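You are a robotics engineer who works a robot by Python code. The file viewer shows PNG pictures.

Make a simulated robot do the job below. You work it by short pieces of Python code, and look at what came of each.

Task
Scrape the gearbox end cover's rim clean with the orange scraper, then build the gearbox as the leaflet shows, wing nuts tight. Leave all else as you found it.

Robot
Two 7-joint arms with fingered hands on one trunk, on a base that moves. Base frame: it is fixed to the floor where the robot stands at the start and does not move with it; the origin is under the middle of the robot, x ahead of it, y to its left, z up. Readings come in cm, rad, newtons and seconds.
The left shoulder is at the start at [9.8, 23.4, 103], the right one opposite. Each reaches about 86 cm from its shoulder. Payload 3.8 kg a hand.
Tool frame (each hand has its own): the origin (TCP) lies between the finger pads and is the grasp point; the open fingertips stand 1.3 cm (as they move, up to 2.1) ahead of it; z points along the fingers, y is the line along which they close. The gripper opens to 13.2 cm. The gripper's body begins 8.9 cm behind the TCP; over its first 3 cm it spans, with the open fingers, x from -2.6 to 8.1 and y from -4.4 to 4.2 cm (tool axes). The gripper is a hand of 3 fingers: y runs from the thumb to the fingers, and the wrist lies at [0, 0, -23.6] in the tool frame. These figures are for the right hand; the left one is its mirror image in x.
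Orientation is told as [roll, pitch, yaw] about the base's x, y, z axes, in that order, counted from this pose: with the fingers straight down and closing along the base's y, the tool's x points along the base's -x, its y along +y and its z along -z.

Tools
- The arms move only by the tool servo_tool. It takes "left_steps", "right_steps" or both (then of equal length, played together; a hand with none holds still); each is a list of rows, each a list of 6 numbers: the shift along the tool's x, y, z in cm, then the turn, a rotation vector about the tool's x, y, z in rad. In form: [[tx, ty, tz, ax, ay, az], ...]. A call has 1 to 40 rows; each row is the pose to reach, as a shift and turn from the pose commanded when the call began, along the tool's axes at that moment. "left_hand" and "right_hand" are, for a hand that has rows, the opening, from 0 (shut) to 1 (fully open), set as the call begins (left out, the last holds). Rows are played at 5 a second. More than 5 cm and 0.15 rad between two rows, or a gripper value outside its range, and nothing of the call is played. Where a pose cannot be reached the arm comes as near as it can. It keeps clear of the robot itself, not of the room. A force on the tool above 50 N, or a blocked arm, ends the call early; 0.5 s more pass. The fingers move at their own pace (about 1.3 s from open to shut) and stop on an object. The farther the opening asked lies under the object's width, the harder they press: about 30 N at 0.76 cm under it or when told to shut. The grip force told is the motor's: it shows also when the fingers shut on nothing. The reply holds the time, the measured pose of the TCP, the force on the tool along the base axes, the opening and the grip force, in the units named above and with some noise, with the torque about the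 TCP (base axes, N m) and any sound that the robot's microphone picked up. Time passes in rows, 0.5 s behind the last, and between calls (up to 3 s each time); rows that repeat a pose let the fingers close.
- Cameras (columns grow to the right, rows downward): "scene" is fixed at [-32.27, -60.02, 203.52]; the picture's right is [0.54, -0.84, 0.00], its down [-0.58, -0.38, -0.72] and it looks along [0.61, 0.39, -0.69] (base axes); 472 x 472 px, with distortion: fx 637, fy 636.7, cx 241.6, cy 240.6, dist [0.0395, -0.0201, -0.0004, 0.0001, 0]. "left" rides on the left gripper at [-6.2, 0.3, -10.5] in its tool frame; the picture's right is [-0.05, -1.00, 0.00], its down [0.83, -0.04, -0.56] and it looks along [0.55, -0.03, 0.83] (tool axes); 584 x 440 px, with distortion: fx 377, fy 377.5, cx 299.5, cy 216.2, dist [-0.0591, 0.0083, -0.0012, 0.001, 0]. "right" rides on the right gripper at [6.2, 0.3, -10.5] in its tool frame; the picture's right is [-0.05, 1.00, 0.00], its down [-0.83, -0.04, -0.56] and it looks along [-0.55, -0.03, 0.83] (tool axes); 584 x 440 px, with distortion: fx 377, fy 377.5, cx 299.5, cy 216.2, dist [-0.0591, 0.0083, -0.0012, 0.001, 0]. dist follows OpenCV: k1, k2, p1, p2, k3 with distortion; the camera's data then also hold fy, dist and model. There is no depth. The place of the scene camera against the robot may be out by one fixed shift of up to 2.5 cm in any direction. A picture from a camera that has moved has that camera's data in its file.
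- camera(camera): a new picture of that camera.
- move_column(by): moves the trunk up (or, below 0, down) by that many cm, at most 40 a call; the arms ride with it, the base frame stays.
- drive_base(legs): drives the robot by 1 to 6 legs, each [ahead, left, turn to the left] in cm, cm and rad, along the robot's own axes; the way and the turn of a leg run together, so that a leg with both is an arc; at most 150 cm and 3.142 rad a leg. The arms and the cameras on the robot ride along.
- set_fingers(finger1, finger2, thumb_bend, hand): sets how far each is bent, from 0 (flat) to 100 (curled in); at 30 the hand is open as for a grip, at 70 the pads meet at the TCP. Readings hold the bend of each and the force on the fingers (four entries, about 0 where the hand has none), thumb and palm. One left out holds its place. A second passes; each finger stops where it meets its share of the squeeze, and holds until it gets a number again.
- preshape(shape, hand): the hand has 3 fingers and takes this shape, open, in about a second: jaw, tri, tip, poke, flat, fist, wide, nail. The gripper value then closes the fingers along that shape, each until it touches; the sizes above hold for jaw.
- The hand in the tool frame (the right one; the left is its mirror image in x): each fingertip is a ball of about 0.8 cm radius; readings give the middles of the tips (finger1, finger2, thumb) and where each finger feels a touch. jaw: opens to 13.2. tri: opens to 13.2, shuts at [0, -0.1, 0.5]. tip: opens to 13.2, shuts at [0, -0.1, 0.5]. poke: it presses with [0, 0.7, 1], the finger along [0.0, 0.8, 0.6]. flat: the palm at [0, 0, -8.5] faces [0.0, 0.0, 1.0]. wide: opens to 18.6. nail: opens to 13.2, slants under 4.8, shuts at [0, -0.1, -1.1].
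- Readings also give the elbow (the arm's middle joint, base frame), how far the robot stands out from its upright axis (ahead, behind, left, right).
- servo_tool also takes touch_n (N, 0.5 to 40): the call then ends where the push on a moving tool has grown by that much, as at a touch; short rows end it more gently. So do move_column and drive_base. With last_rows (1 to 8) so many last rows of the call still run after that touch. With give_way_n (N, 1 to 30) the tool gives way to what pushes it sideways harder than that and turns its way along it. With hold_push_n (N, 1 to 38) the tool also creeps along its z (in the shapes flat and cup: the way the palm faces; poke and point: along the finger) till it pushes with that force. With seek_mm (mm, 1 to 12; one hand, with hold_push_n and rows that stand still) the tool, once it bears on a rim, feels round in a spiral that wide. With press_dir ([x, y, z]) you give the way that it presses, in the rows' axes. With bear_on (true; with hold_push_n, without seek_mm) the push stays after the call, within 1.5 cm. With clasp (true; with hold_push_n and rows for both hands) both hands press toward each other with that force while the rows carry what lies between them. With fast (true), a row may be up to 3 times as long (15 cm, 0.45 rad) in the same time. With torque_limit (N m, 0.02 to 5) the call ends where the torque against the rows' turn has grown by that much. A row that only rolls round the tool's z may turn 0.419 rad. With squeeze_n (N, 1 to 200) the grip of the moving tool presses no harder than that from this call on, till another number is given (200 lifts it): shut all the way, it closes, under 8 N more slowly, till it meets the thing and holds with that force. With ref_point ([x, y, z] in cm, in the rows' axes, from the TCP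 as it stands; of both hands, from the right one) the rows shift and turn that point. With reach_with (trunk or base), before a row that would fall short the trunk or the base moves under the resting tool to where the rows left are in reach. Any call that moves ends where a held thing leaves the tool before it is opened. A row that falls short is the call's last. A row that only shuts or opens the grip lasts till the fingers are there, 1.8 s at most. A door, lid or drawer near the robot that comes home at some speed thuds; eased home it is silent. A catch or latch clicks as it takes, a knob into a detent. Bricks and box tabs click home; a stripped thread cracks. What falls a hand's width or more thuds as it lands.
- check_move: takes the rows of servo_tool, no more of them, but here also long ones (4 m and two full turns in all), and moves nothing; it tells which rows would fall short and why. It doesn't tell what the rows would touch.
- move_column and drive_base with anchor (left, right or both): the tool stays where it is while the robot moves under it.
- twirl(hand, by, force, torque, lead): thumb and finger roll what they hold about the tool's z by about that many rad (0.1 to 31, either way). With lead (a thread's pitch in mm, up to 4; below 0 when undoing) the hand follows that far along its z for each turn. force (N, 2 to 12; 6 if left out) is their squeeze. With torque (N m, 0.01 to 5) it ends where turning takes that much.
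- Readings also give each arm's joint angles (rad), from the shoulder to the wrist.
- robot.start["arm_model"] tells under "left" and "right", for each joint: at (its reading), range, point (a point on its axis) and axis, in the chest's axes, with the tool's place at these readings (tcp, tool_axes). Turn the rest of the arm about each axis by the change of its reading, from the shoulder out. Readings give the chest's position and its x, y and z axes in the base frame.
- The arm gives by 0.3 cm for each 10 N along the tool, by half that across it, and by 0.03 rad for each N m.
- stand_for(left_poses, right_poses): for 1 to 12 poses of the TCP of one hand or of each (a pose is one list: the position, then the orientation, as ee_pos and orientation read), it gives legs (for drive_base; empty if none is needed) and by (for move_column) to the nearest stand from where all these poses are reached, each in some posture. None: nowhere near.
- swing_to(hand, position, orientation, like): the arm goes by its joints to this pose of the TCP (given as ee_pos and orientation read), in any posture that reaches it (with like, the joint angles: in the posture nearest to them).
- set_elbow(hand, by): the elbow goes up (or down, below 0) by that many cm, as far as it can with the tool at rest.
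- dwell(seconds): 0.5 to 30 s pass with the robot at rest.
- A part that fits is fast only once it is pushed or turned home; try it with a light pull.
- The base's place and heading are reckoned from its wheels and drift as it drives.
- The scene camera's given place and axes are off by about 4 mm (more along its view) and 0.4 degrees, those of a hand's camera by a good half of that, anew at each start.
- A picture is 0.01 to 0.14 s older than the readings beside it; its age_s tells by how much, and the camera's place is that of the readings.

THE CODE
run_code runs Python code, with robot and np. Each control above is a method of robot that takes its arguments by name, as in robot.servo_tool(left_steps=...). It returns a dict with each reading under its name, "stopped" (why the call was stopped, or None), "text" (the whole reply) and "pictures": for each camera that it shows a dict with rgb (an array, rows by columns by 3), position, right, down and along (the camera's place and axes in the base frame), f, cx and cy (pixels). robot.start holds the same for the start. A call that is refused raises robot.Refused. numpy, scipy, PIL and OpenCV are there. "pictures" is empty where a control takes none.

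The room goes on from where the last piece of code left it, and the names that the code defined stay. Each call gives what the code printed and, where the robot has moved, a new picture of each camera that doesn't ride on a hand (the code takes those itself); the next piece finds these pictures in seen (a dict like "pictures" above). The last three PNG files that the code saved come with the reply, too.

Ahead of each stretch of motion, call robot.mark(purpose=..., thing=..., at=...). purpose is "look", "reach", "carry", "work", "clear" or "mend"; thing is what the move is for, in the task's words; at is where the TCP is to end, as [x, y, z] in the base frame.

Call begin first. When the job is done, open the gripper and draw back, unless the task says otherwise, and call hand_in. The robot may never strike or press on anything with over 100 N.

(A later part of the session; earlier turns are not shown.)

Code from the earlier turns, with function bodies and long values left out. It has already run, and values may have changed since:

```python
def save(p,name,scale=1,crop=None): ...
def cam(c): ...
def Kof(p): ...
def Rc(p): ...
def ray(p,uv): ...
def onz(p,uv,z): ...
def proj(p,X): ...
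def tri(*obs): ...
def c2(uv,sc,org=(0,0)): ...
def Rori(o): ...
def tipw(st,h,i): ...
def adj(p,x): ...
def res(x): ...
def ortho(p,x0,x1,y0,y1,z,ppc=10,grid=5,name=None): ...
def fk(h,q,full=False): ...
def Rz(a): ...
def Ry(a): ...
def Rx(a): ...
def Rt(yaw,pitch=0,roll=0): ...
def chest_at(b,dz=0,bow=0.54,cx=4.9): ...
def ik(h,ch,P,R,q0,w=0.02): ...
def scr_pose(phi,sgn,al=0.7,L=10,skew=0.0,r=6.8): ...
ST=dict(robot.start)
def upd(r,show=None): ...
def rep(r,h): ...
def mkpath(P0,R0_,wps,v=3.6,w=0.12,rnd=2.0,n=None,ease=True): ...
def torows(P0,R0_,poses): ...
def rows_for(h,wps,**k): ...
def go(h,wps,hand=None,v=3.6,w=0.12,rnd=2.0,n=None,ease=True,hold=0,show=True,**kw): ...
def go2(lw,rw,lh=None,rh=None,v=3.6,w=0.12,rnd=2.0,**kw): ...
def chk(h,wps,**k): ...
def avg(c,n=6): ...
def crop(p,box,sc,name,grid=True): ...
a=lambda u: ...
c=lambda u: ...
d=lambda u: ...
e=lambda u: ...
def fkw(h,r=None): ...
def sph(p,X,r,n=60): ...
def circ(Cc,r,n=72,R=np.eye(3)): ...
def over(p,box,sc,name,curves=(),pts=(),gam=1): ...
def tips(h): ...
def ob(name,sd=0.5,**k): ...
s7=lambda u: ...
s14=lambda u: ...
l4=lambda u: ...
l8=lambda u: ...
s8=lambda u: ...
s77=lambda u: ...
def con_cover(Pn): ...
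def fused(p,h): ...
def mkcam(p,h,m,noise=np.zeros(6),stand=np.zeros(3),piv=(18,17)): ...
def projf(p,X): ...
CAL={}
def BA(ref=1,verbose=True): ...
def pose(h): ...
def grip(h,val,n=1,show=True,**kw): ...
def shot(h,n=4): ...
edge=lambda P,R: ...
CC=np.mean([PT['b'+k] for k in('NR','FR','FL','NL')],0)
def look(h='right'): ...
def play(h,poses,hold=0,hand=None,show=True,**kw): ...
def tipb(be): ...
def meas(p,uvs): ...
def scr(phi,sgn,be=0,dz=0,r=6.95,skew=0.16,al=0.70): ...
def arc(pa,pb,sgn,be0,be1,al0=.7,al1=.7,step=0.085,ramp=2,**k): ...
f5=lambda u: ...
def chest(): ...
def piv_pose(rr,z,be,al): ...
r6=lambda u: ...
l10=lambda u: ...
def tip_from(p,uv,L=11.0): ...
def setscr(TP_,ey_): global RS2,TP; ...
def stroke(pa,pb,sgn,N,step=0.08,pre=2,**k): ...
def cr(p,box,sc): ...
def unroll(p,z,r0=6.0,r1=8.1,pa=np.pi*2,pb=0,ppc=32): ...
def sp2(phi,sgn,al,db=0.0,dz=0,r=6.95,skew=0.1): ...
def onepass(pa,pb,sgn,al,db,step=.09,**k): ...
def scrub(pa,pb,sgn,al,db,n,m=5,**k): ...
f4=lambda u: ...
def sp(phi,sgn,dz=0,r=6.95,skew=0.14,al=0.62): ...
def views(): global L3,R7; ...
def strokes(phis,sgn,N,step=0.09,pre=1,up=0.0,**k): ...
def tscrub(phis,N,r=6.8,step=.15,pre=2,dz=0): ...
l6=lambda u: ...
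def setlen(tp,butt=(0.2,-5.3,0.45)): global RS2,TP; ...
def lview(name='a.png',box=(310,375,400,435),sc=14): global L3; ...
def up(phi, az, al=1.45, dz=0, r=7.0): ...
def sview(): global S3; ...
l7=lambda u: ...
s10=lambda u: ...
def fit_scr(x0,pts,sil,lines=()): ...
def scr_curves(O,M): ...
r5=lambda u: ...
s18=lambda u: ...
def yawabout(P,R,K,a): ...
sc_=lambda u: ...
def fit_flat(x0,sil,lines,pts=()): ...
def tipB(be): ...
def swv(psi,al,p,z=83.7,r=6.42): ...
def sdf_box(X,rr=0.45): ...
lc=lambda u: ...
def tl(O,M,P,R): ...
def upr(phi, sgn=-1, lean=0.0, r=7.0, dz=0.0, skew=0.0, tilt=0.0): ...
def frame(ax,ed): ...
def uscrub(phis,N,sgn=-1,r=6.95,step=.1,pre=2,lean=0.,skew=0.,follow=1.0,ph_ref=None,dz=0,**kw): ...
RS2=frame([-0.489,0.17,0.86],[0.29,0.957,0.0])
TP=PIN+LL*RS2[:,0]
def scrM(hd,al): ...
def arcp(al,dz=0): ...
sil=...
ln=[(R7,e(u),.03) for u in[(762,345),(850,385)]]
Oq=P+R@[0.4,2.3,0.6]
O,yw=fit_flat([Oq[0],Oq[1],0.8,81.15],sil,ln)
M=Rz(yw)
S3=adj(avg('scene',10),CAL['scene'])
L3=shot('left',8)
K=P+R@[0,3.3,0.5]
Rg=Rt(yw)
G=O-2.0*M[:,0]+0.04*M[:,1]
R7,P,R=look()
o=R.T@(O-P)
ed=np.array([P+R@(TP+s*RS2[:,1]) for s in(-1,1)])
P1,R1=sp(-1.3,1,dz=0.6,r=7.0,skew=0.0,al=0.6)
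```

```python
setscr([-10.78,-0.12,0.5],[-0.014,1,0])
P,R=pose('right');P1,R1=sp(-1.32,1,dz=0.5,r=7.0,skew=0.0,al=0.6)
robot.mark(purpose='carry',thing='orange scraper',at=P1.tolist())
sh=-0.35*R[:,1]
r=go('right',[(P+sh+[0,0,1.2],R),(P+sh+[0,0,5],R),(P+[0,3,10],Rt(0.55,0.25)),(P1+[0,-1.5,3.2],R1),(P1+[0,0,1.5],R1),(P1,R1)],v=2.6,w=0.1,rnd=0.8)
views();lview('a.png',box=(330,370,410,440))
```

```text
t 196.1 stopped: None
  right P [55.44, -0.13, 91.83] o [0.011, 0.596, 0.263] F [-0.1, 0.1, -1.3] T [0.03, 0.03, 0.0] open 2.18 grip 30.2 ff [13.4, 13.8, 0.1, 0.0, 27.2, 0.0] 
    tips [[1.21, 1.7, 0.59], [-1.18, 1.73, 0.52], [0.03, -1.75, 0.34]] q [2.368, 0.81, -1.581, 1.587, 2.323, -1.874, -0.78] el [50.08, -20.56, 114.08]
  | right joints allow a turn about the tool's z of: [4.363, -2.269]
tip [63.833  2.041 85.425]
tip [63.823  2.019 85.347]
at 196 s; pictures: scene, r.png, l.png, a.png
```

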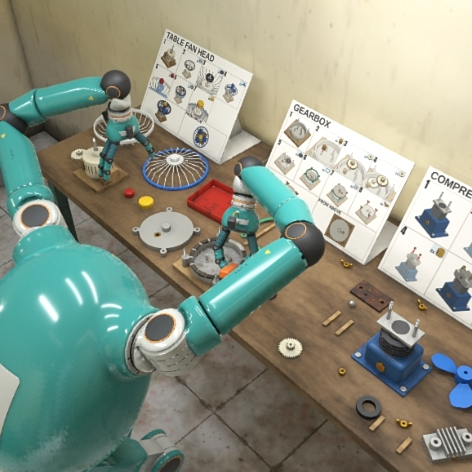

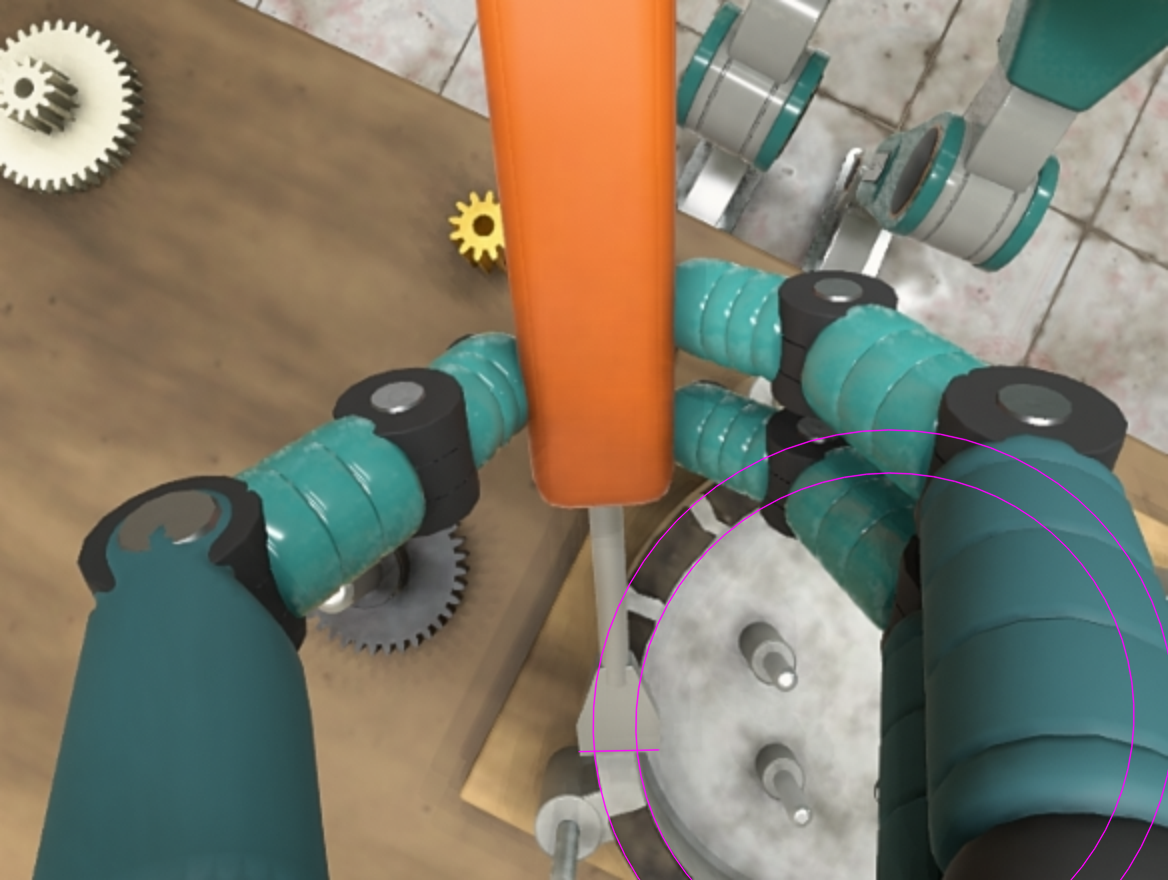

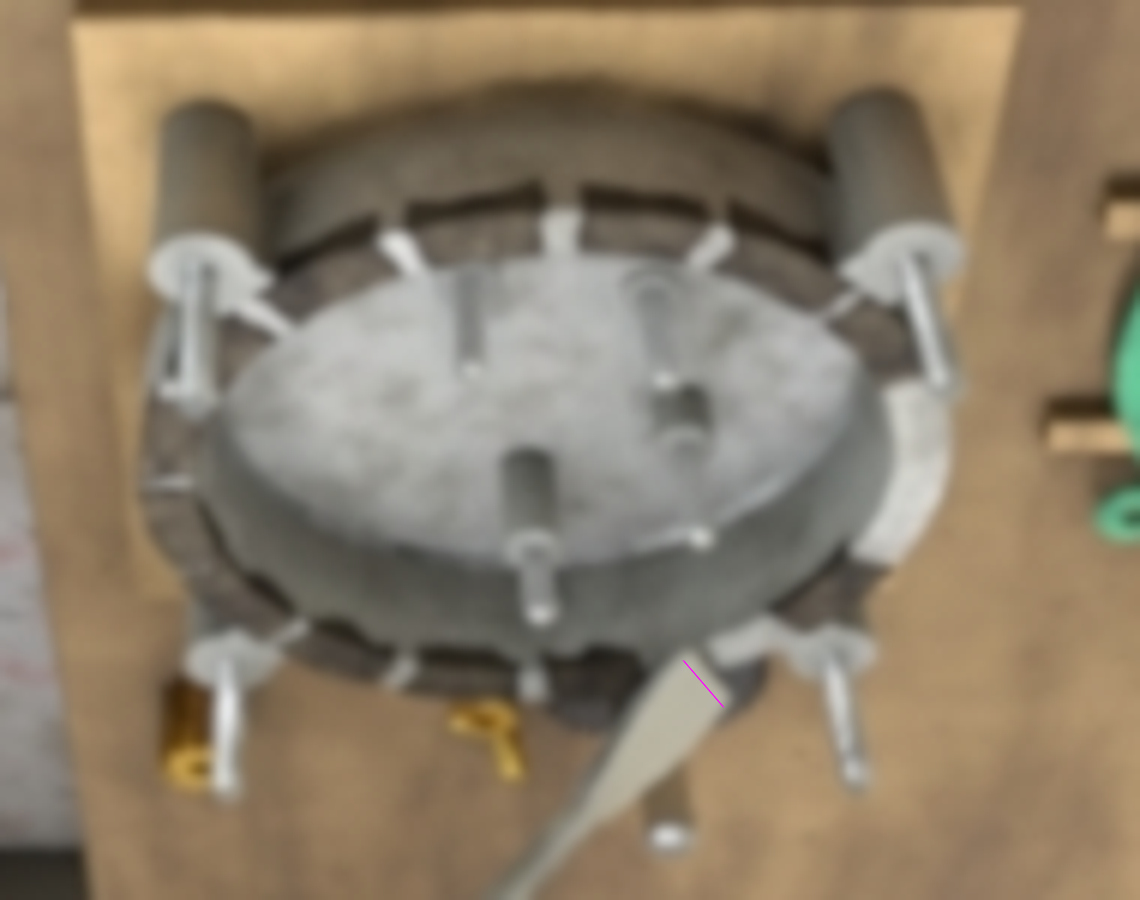

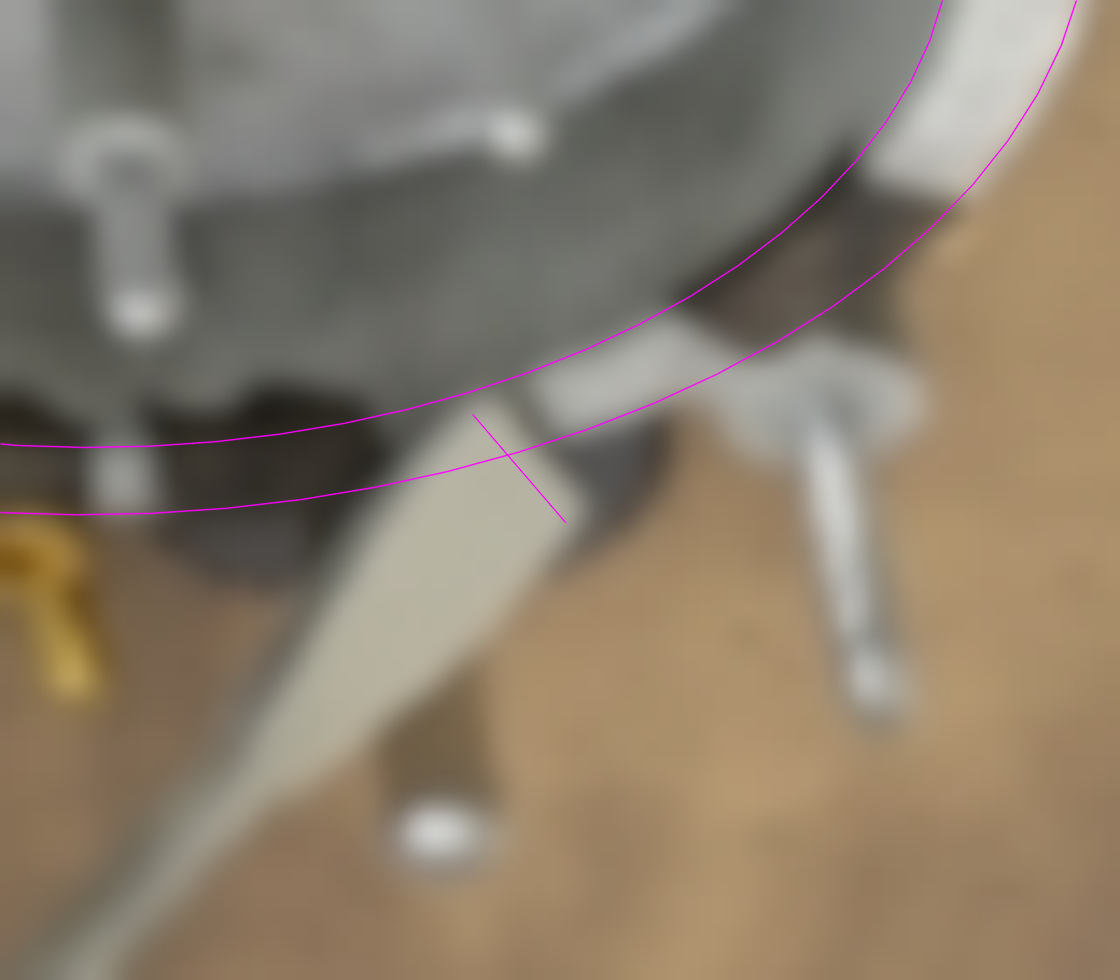

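```python
P,R=pose('right')
robot.mark(purpose='work',thing="gearbox end cover's rim",at=sp(-0.7,1,r=7.0,skew=0,al=.6)[0].tolist())
r=play('right',[(P,R)]*4,hold_push_n=2,press_dir=(R.T@[0,0,-1.]).tolist())
P,R=pose('right');T0=P+R@TP;print('tip',T0,ST['right_mean force'])
dz=T0[2]-CC[2]-0.1
pp=[sp(ph,1,dz=dz,r=7.0,skew=0,al=.6) for ph in np.arange(-1.28,-0.79,0.04)]
r=play('right',pp,touch_n=8)
P,R=pose('right');T0=P+R@TP;print('tip',T0,np.arctan2(*(T0-CC)[1::-1]));print(r['text'][:200],[ (k,v) for k,v in r.items() if 'sound' in k])
views();lview('a.png',box=(330,370,410,440))
```

```text
t 197.1 stopped: None
  right P [55.44, -0.1, 91.61] o [0.011, 0.595, 0.263] F [-0.7, -1.3, -0.6] T [0.02, -0.04, 0.0] open 2.18 grip 30.3 ff [13.8, 13.8, 0.1, 0.0, 27.4, 0.0] 
    tips [[1.21, 1.7, 0.59], [-1.18, 1.73, 0.52], [0.03, -1.75, 0.34]] q [2.365, 0.812, -1.581, 1.588, 2.32, -1.871, -0.782] el [50.12, -20.82, 113.87]
  | right joints allow a turn about the tool's z of: [4.363, -2.269]
tip [63.853  2.009 85.179] [0.03, 0.16, -0.74]
t 200.2 stopped: None
  right P [60.67, -2.21, 91.46] o [0.006, 0.599, 0.785] F [0.1, 0.0, 0.2] T [-0.01, -0.04, 0.04] open 2.18 grip 29.6 ff [13.6, 13.8, 0.1, 0.0, 27.5, 0.0] 
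    tips [[1.21, 1.7, 0.59], [-1.18, 1.73, 0.52], [0.0, -1.96, 0.28]] q [2.505, 0.656, -1.799, 1.443, 2.171, -1.901, -1.405] el [50.87, -14.81, 117.2]
  | right joints allow a turn about the tool's z of: [4.712, -1.571]
tip [66.826  3.803 84.939] -0.7906423991403939
time: 200.2
left_ee_pos: [66.11, 40.0, 100.22]
left_orientation: [0.002, -0.004, 1.246]
left_contact_force: [-0.7, -0.4, 0.2]
left_torque: [-0.02, -0.02, -0.01]
left_opening: 13.21
left_finger_force:  []
tip [66.775  3.8   84.985]
tip [66.826  3.803 84.939]
at 200 s; pictures: scene, r.png, l.png, a.png
```

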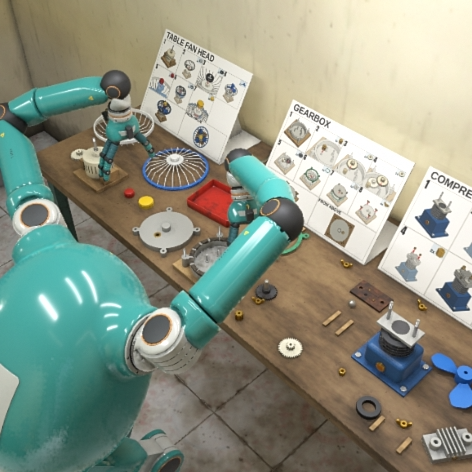

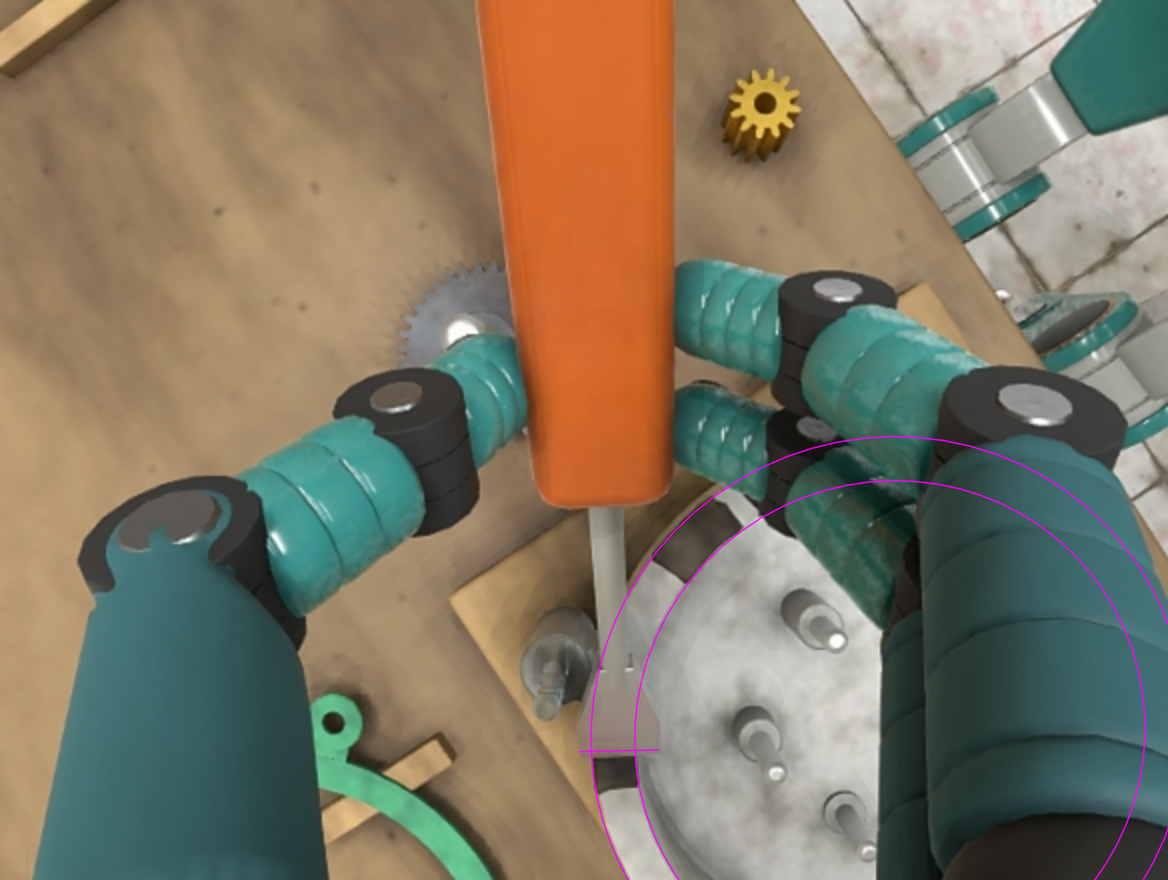

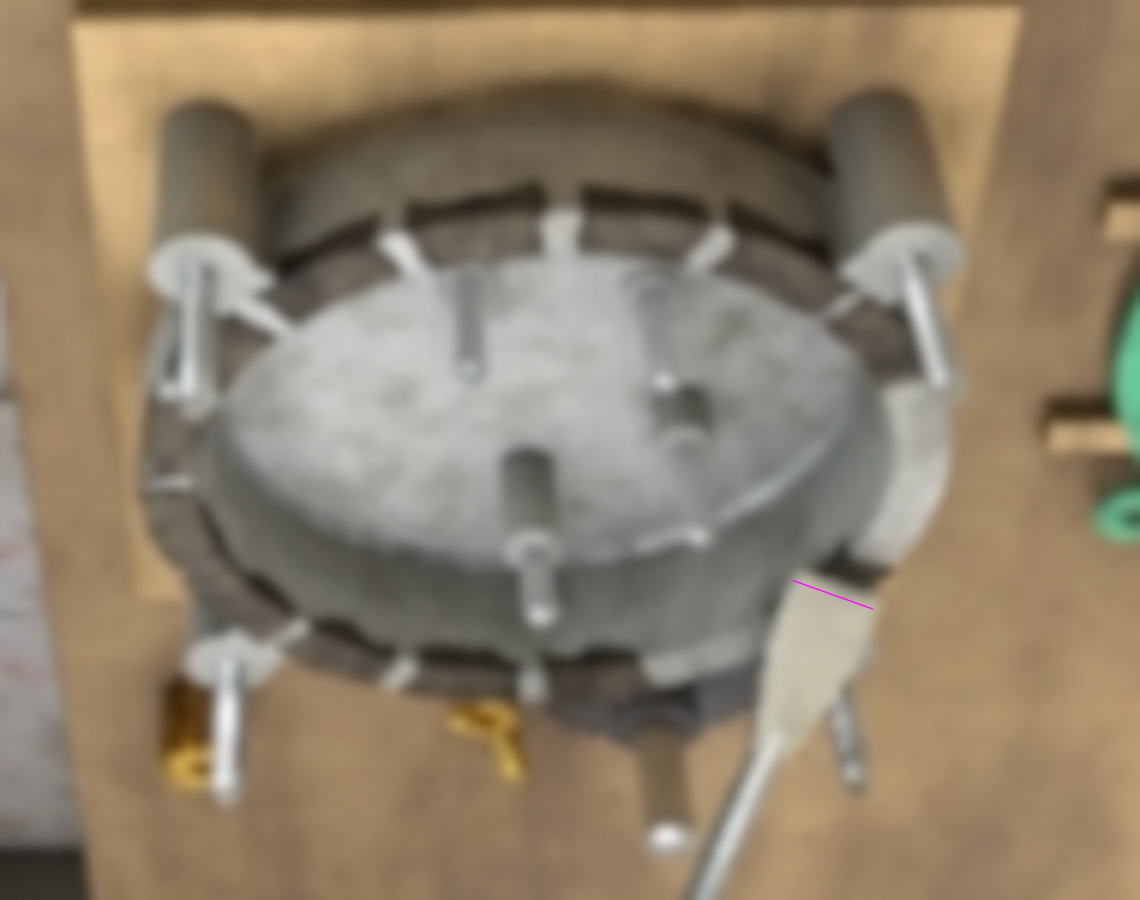

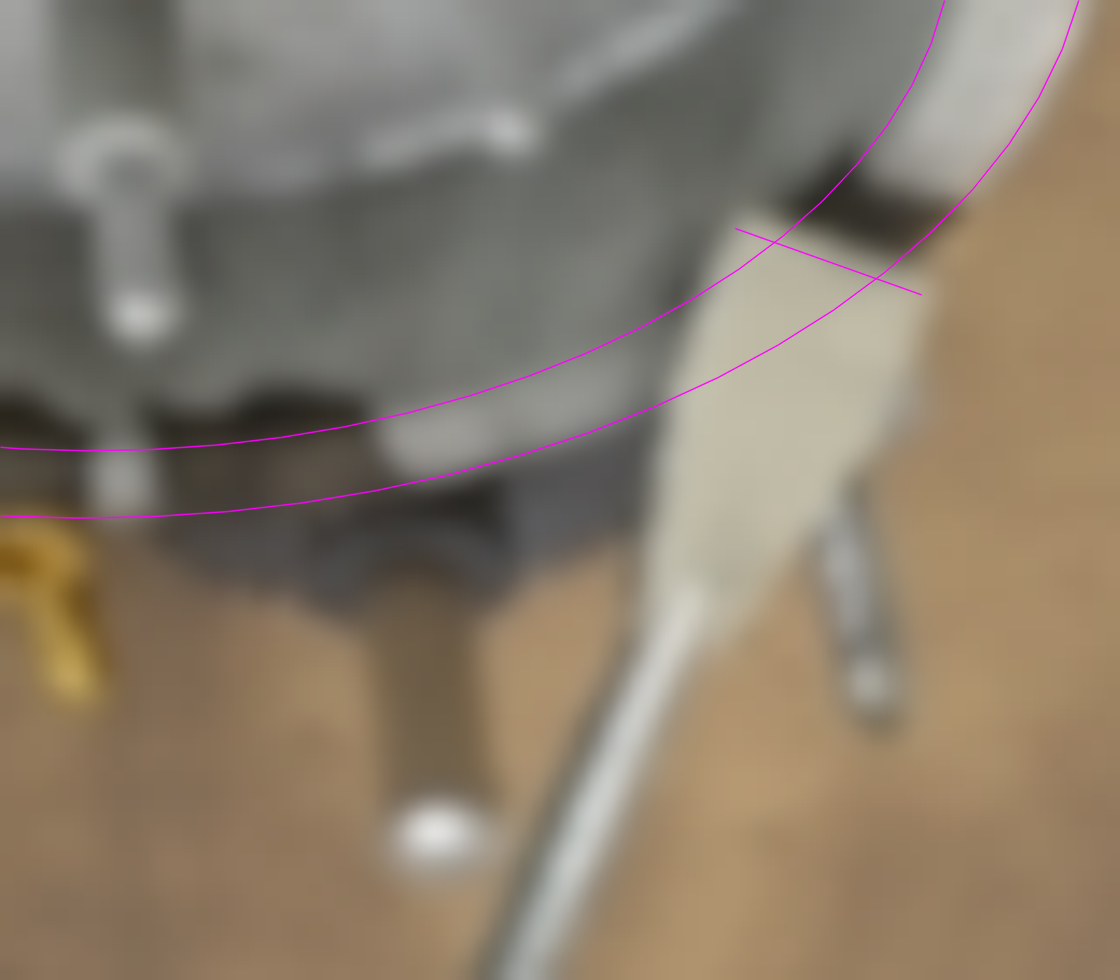

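```python
def tipinfo():
    P,R=pose('right');T0=P+R@TP;print('   tip',T0,'phi %.3f r %.2f'%(np.arctan2(*(T0-CC)[1::-1]),np.linalg.norm((T0-CC)[:2])),'meanF',ST.get('right_mean force'));return T0
P,R=pose('right');pd=(R.T@[0,0,-1.]).tolist()
r=play('right',[(P,R)]*7,hold_push_n=2.5,press_dir=pd);T0=tipinfo()
dz=T0[2]-CC[2]
pp=[sp(ph,1,dz=dz,r=7.0,skew=0,al=.6) for ph in np.linspace(-0.88,-1.25,5)]
r=play('right',pp,hold=6,hold_push_n=2.5,press_dir=pd);T0=tipinfo()
dz=T0[2]-CC[2]
pp=[sp(ph,1,dz=dz,r=7.0,skew=0,al=.6) for ph in np.arange(-1.21,-0.84,0.04)]
r=play('right',pp,touch_n=6);tipinfo()
views();lview('a.png',box=(330,370,410,440))
```

```text
t 201.8 stopped: None
  right P [60.56, -2.16, 91.06] o [0.005, 0.598, 0.784] F [-0.4, -0.9, 0.1] T [0.11, -0.05, -0.02] open 2.19 grip 30.7 ff [13.1, 14.9, 0.0, 0.0, 28.1, 0.0] 
    tips [[1.21, 1.7, 0.59], [-1.18, 1.73, 0.52], [0.0, -1.96, 0.28]] q [2.498, 0.656, -1.801, 1.449, 2.166, -1.892, -1.401] el [50.9, -15.22, 116.92]
  | right joints allow a turn about the tool's z of: [4.712, -1.571]
   tip [66.762  3.81  84.509] phi -0.796 r 6.88 meanF [-0.2, -0.1, 0.05]
t 204.2 stopped: None
  right P [56.03, -0.78, 90.53] o [0.007, 0.595, 0.341] F [-0.5, -0.7, 0.5] T [0.01, -0.12, 0.03] open 2.21 grip 30.0 ff [13.0, 15.9, 0.0, 0.0, 28.8, 0.0] 
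    tips [[1.21, 1.7, 0.59], [-1.18, 1.73, 0.52], [0.0, -1.96, 0.28]] q [2.484, 0.773, -1.796, 1.58, 2.365, -1.777, -0.96] el [49.76, -18.61, 117.19]
  | right joints allow a turn about the tool's z of: [4.363, -2.094]
   tip [64.173  2.086 84.071] phi -1.248 r 7.01 meanF [-0.45, -0.06, 0.54]
t 205.9 stopped: stopped in row 6 (right hand): the force on the tool changed by as much as was asked; the commanded pose now lies on the row's line, as far along as the tool got
  right P [57.39, -1.52, 90.58] o [0.015, 0.596, 0.504] F [-0.1, 0.4, -0.3] T [0.06, -0.11, 0.03] open 2.21 grip 30.0 ff [13.4, 15.6, 0.0, 0.1, 28.8, 0.0] 
    tips [[1.21, 1.7, 0.59], [-1.18, 1.73, 0.52], [0.0, -1.96, 0.28]] q [2.464, 0.738, -1.768, 1.531, 2.285, -1.845, -1.105] el [50.19, -17.8, 116.43]
  | right joints allow a turn about the tool's z of: [4.538, -1.92]
  | stopped in row 6 (right hand): the force on the tool changed by as much as was asked; the commanded pose now lies on the row's line, as far along as the tool got
   tip [65.017  2.569 84.08 ] phi -1.109 r 6.88 meanF [-0.45, -0.06, 0.54]
tip [65.068  2.571 84.172]
tip [65.017  2.569 84.08 ]
at 206 s; pictures: scene, r.png, l.png, a.png
```

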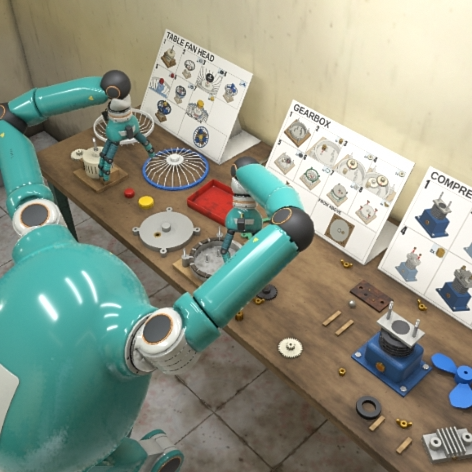

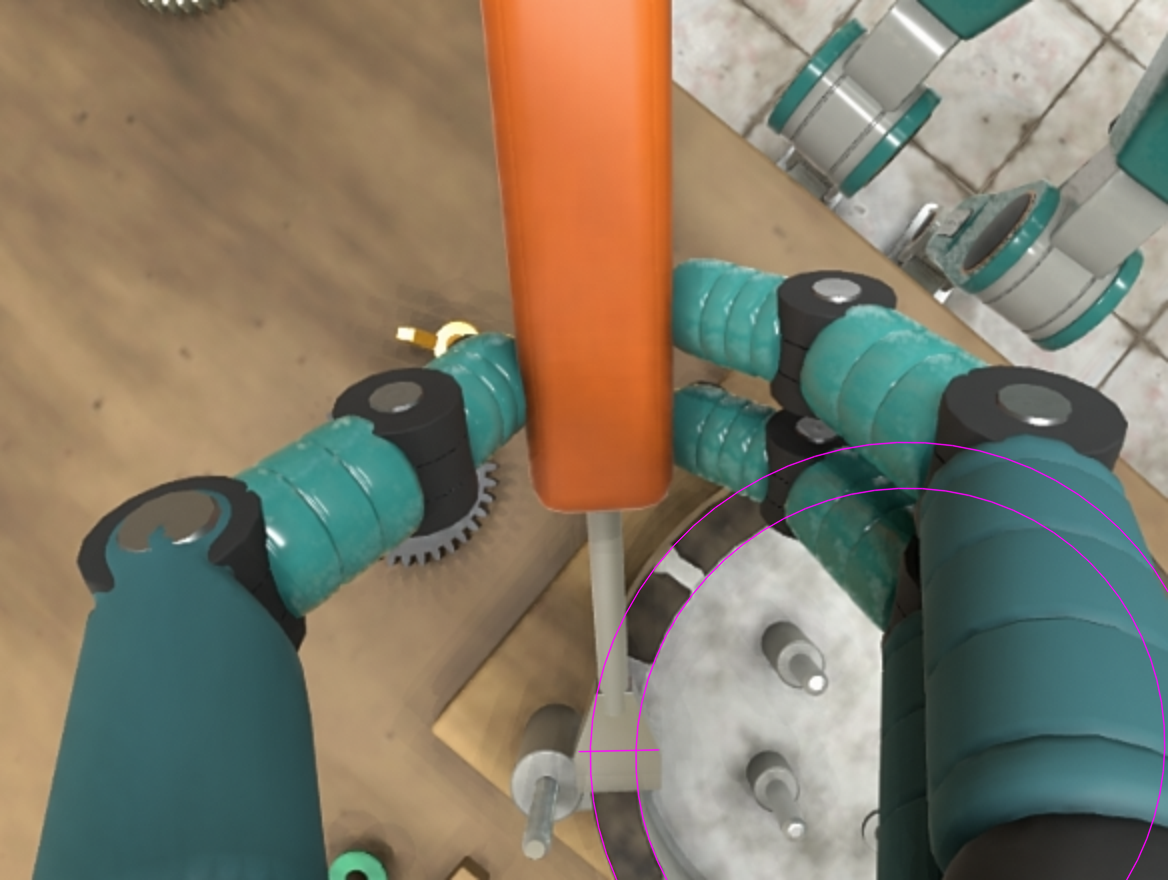

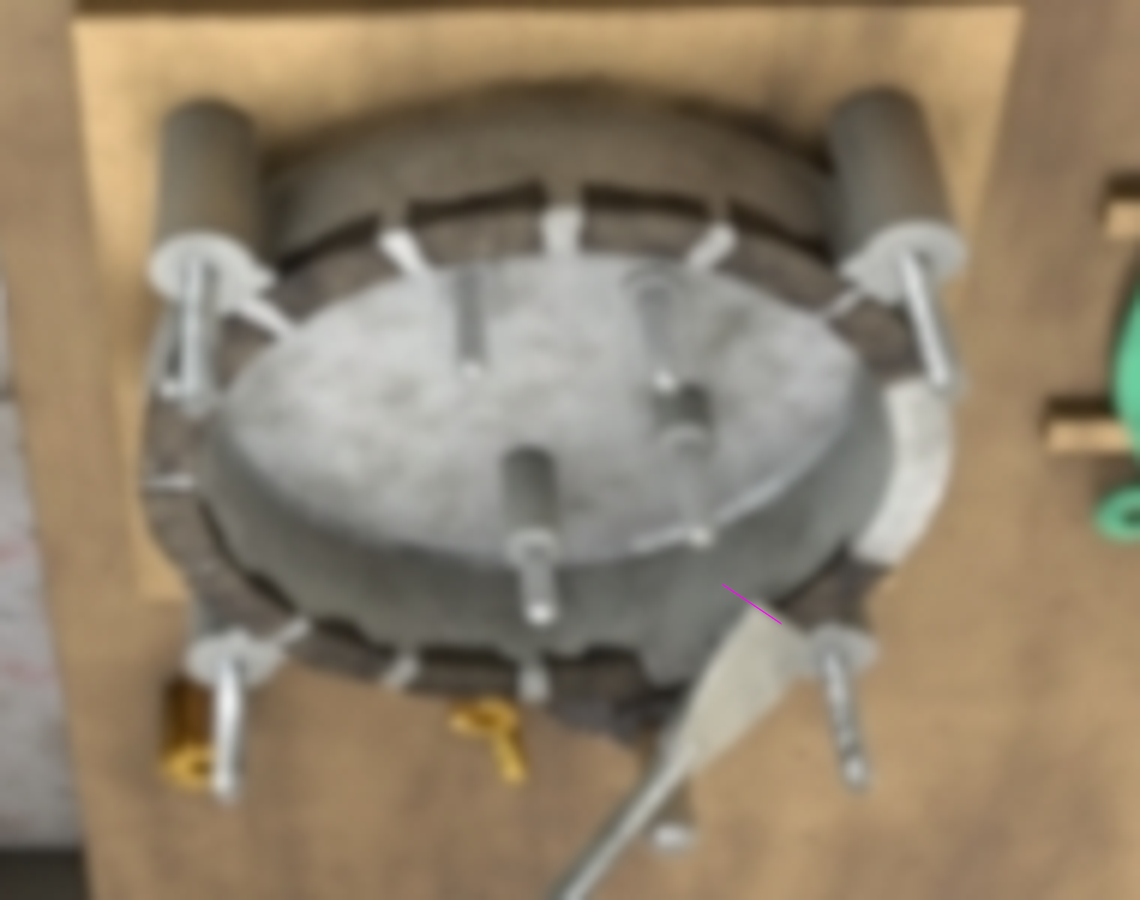

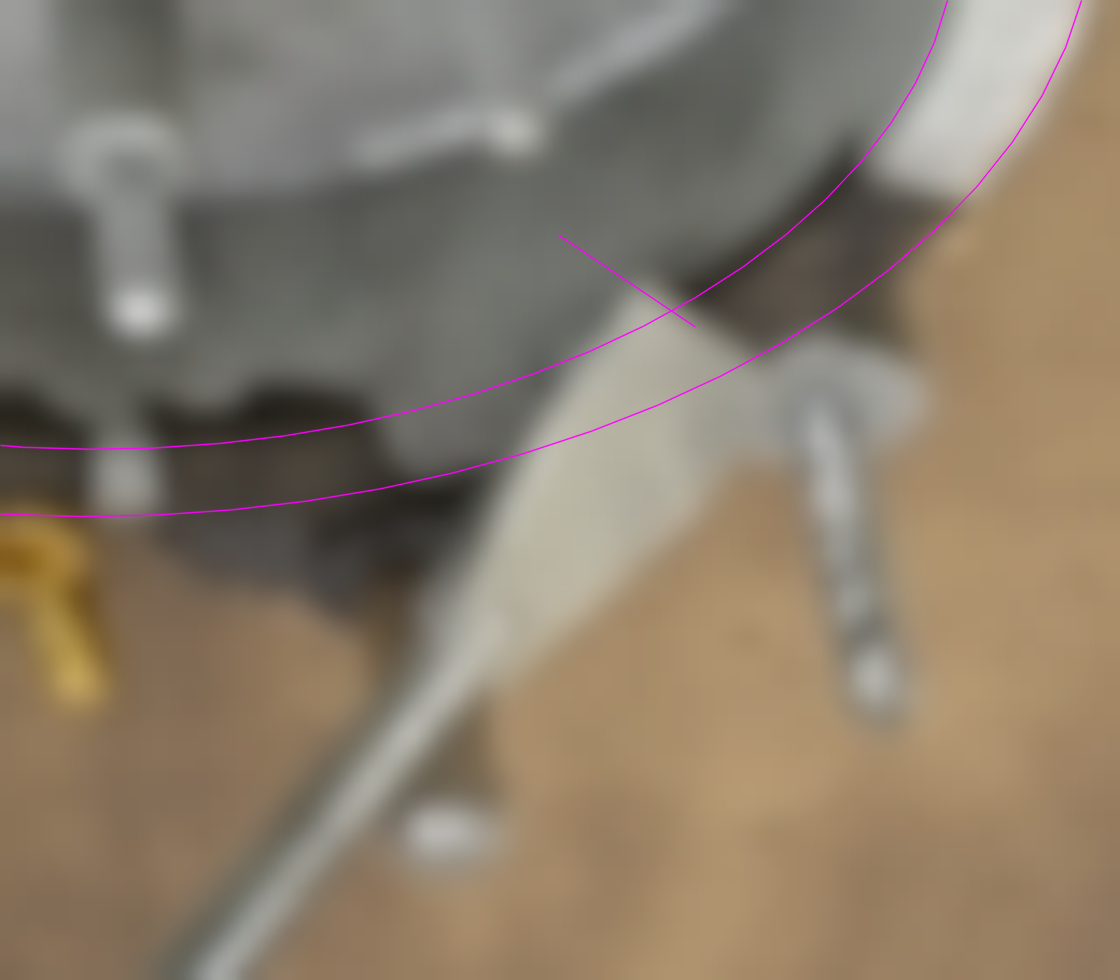

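```python
P,R=pose('right');dz=(P+R@TP)[2]-CC[2]
pp=[sp(ph,1,dz=dz,r=7.0,skew=0,al=.6) for ph in np.arange(-1.07,-0.69,0.04)]
r=play('right',pp,touch_n=22);tipinfo();print(r['text'][-200:])
views();lview('a.png',box=(330,370,410,440))
```

```text
t 208.4 stopped: None
  right P [61.89, -2.43, 90.76] o [0.015, 0.592, 0.879] F [-0.9, 0.1, -0.3] T [0.04, -0.06, -0.02] open 2.18 grip 29.9 ff [14.0, 15.2, 0.1, 0.0, 29.0, 0.0] 
    tips [[1.21, 1.7, 0.59], [-1.18, 1.73, 0.52], [0.0, -1.96, 0.28]] q [2.538, 0.618, -1.878, 1.419, 2.164, -1.848, -1.531] el [51.05, -13.76, 117.89]
  | right joints allow a turn about the tool's z of: [4.887, -1.571]
   tip [67.486  4.259 84.274] phi -0.679 r 7.12 meanF [-0.45, -0.06, 0.54]
 heading: [18.19, 17.45, -0.23]
stands out: [58.6, 28.2, 59.2, 30.3]
chest position: [23.1, 16.28, 103.14]
chest axes: [[0.8394, -0.1959, -0.5071], [0.2274, 0.9738, 0.0002], [0.4938, -0.1154, 0.8619]]
tip [67.452  4.214 84.305]
tip [67.486  4.259 84.274]
at 208 s; pictures: scene, r.png, l.png, a.png
```

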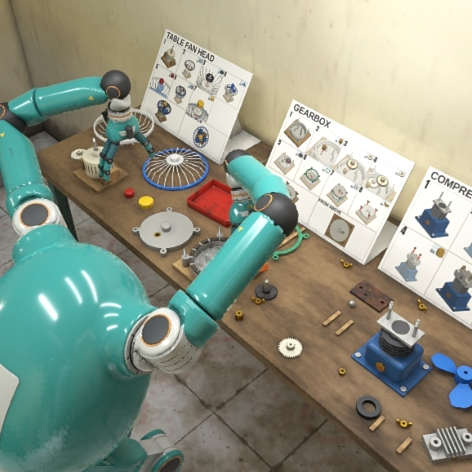

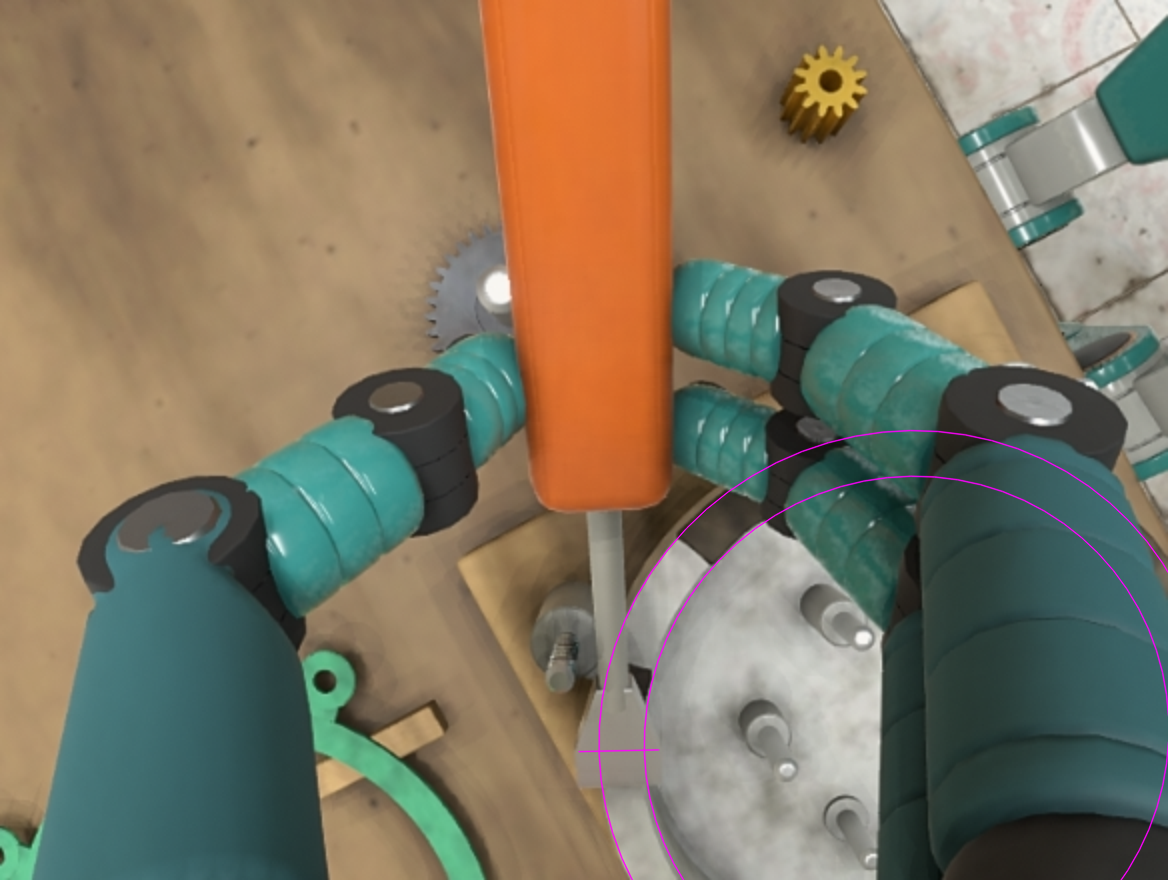

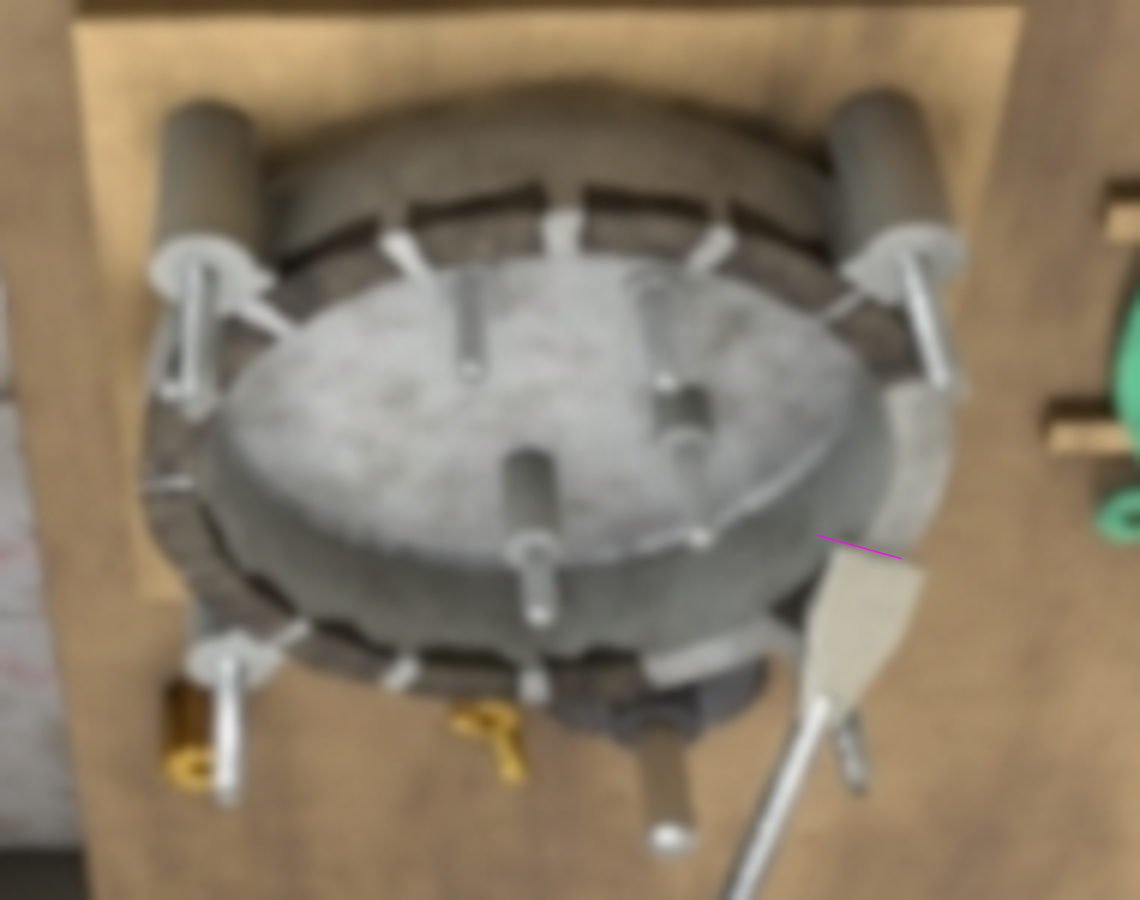

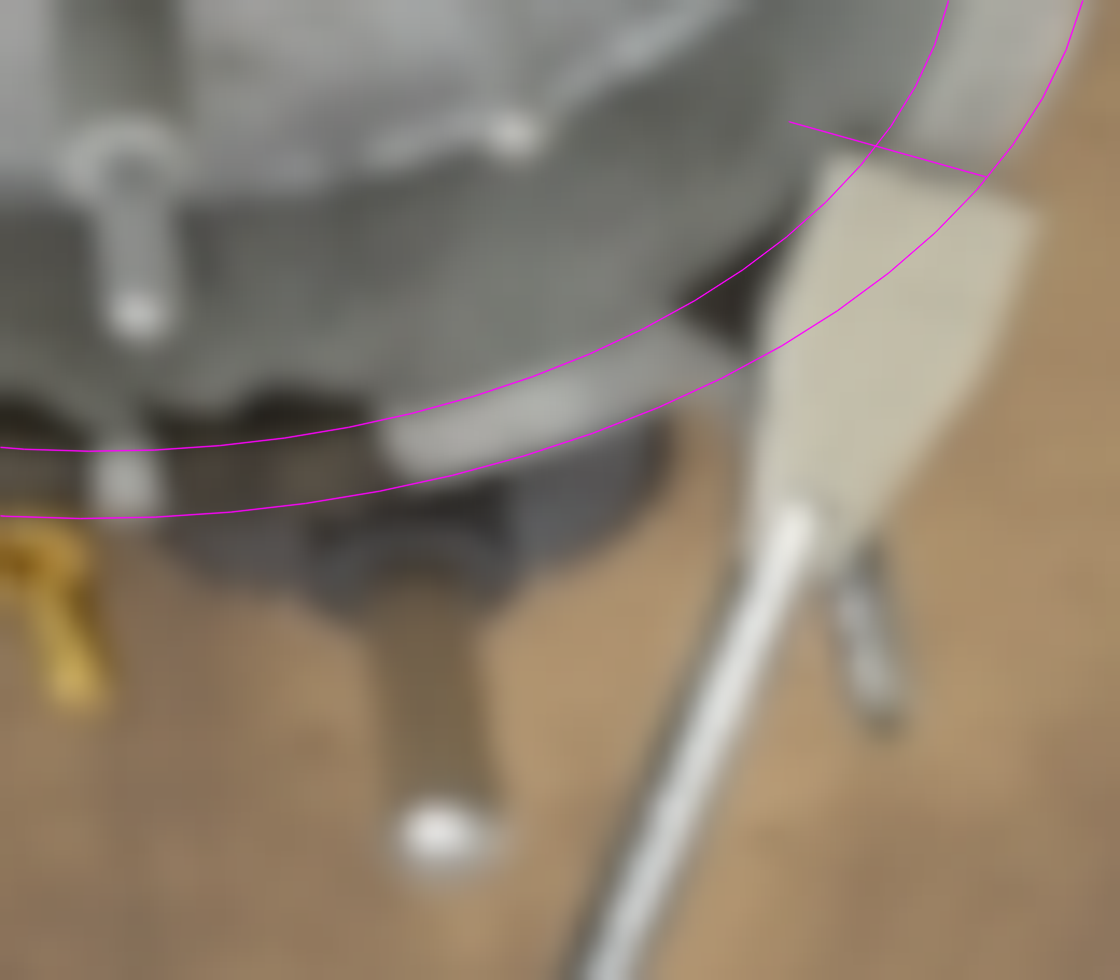

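```python
def phi_of(T): return np.arctan2(*(T-CC)[1::-1])
P,R=pose('right');dz=(P+R@TP)[2]-CC[2];print(dz)
AL=0.68
pp=[sp(ph,1,dz=dz-0.9*u,r=6.95,skew=0,al=.6+(AL-.6)*u) for ph,u in zip(np.linspace(-0.78,-1.27,6),[0,0,0.1,0.4,0.7,1])]
r=play('right',pp,show=False);T0=tipinfo();dz-=0.9
def fl(ph):
    F=np.array(ST['right_mean force'])+[0,0,.75];et=np.array([-np.sin(ph),np.cos(ph),0]);er=np.array([np.cos(ph),np.sin(ph),0]);return 'Ft %.1f Fr %.1f Fz %.1f'%(F@et,F@er,F[2])
R7,P,R=look();t_,be=tip_from(R7,(0,0)) if 0 else (None,None)
views()
```

```text
-0.5357150490086582
   tip [63.927  2.035 83.151] phi -1.284 r 6.98 meanF [-0.45, -0.06, 0.54]
tip [63.924  2.009 83.251]
at 210 s; pictures: scene, r.png, l.png
```

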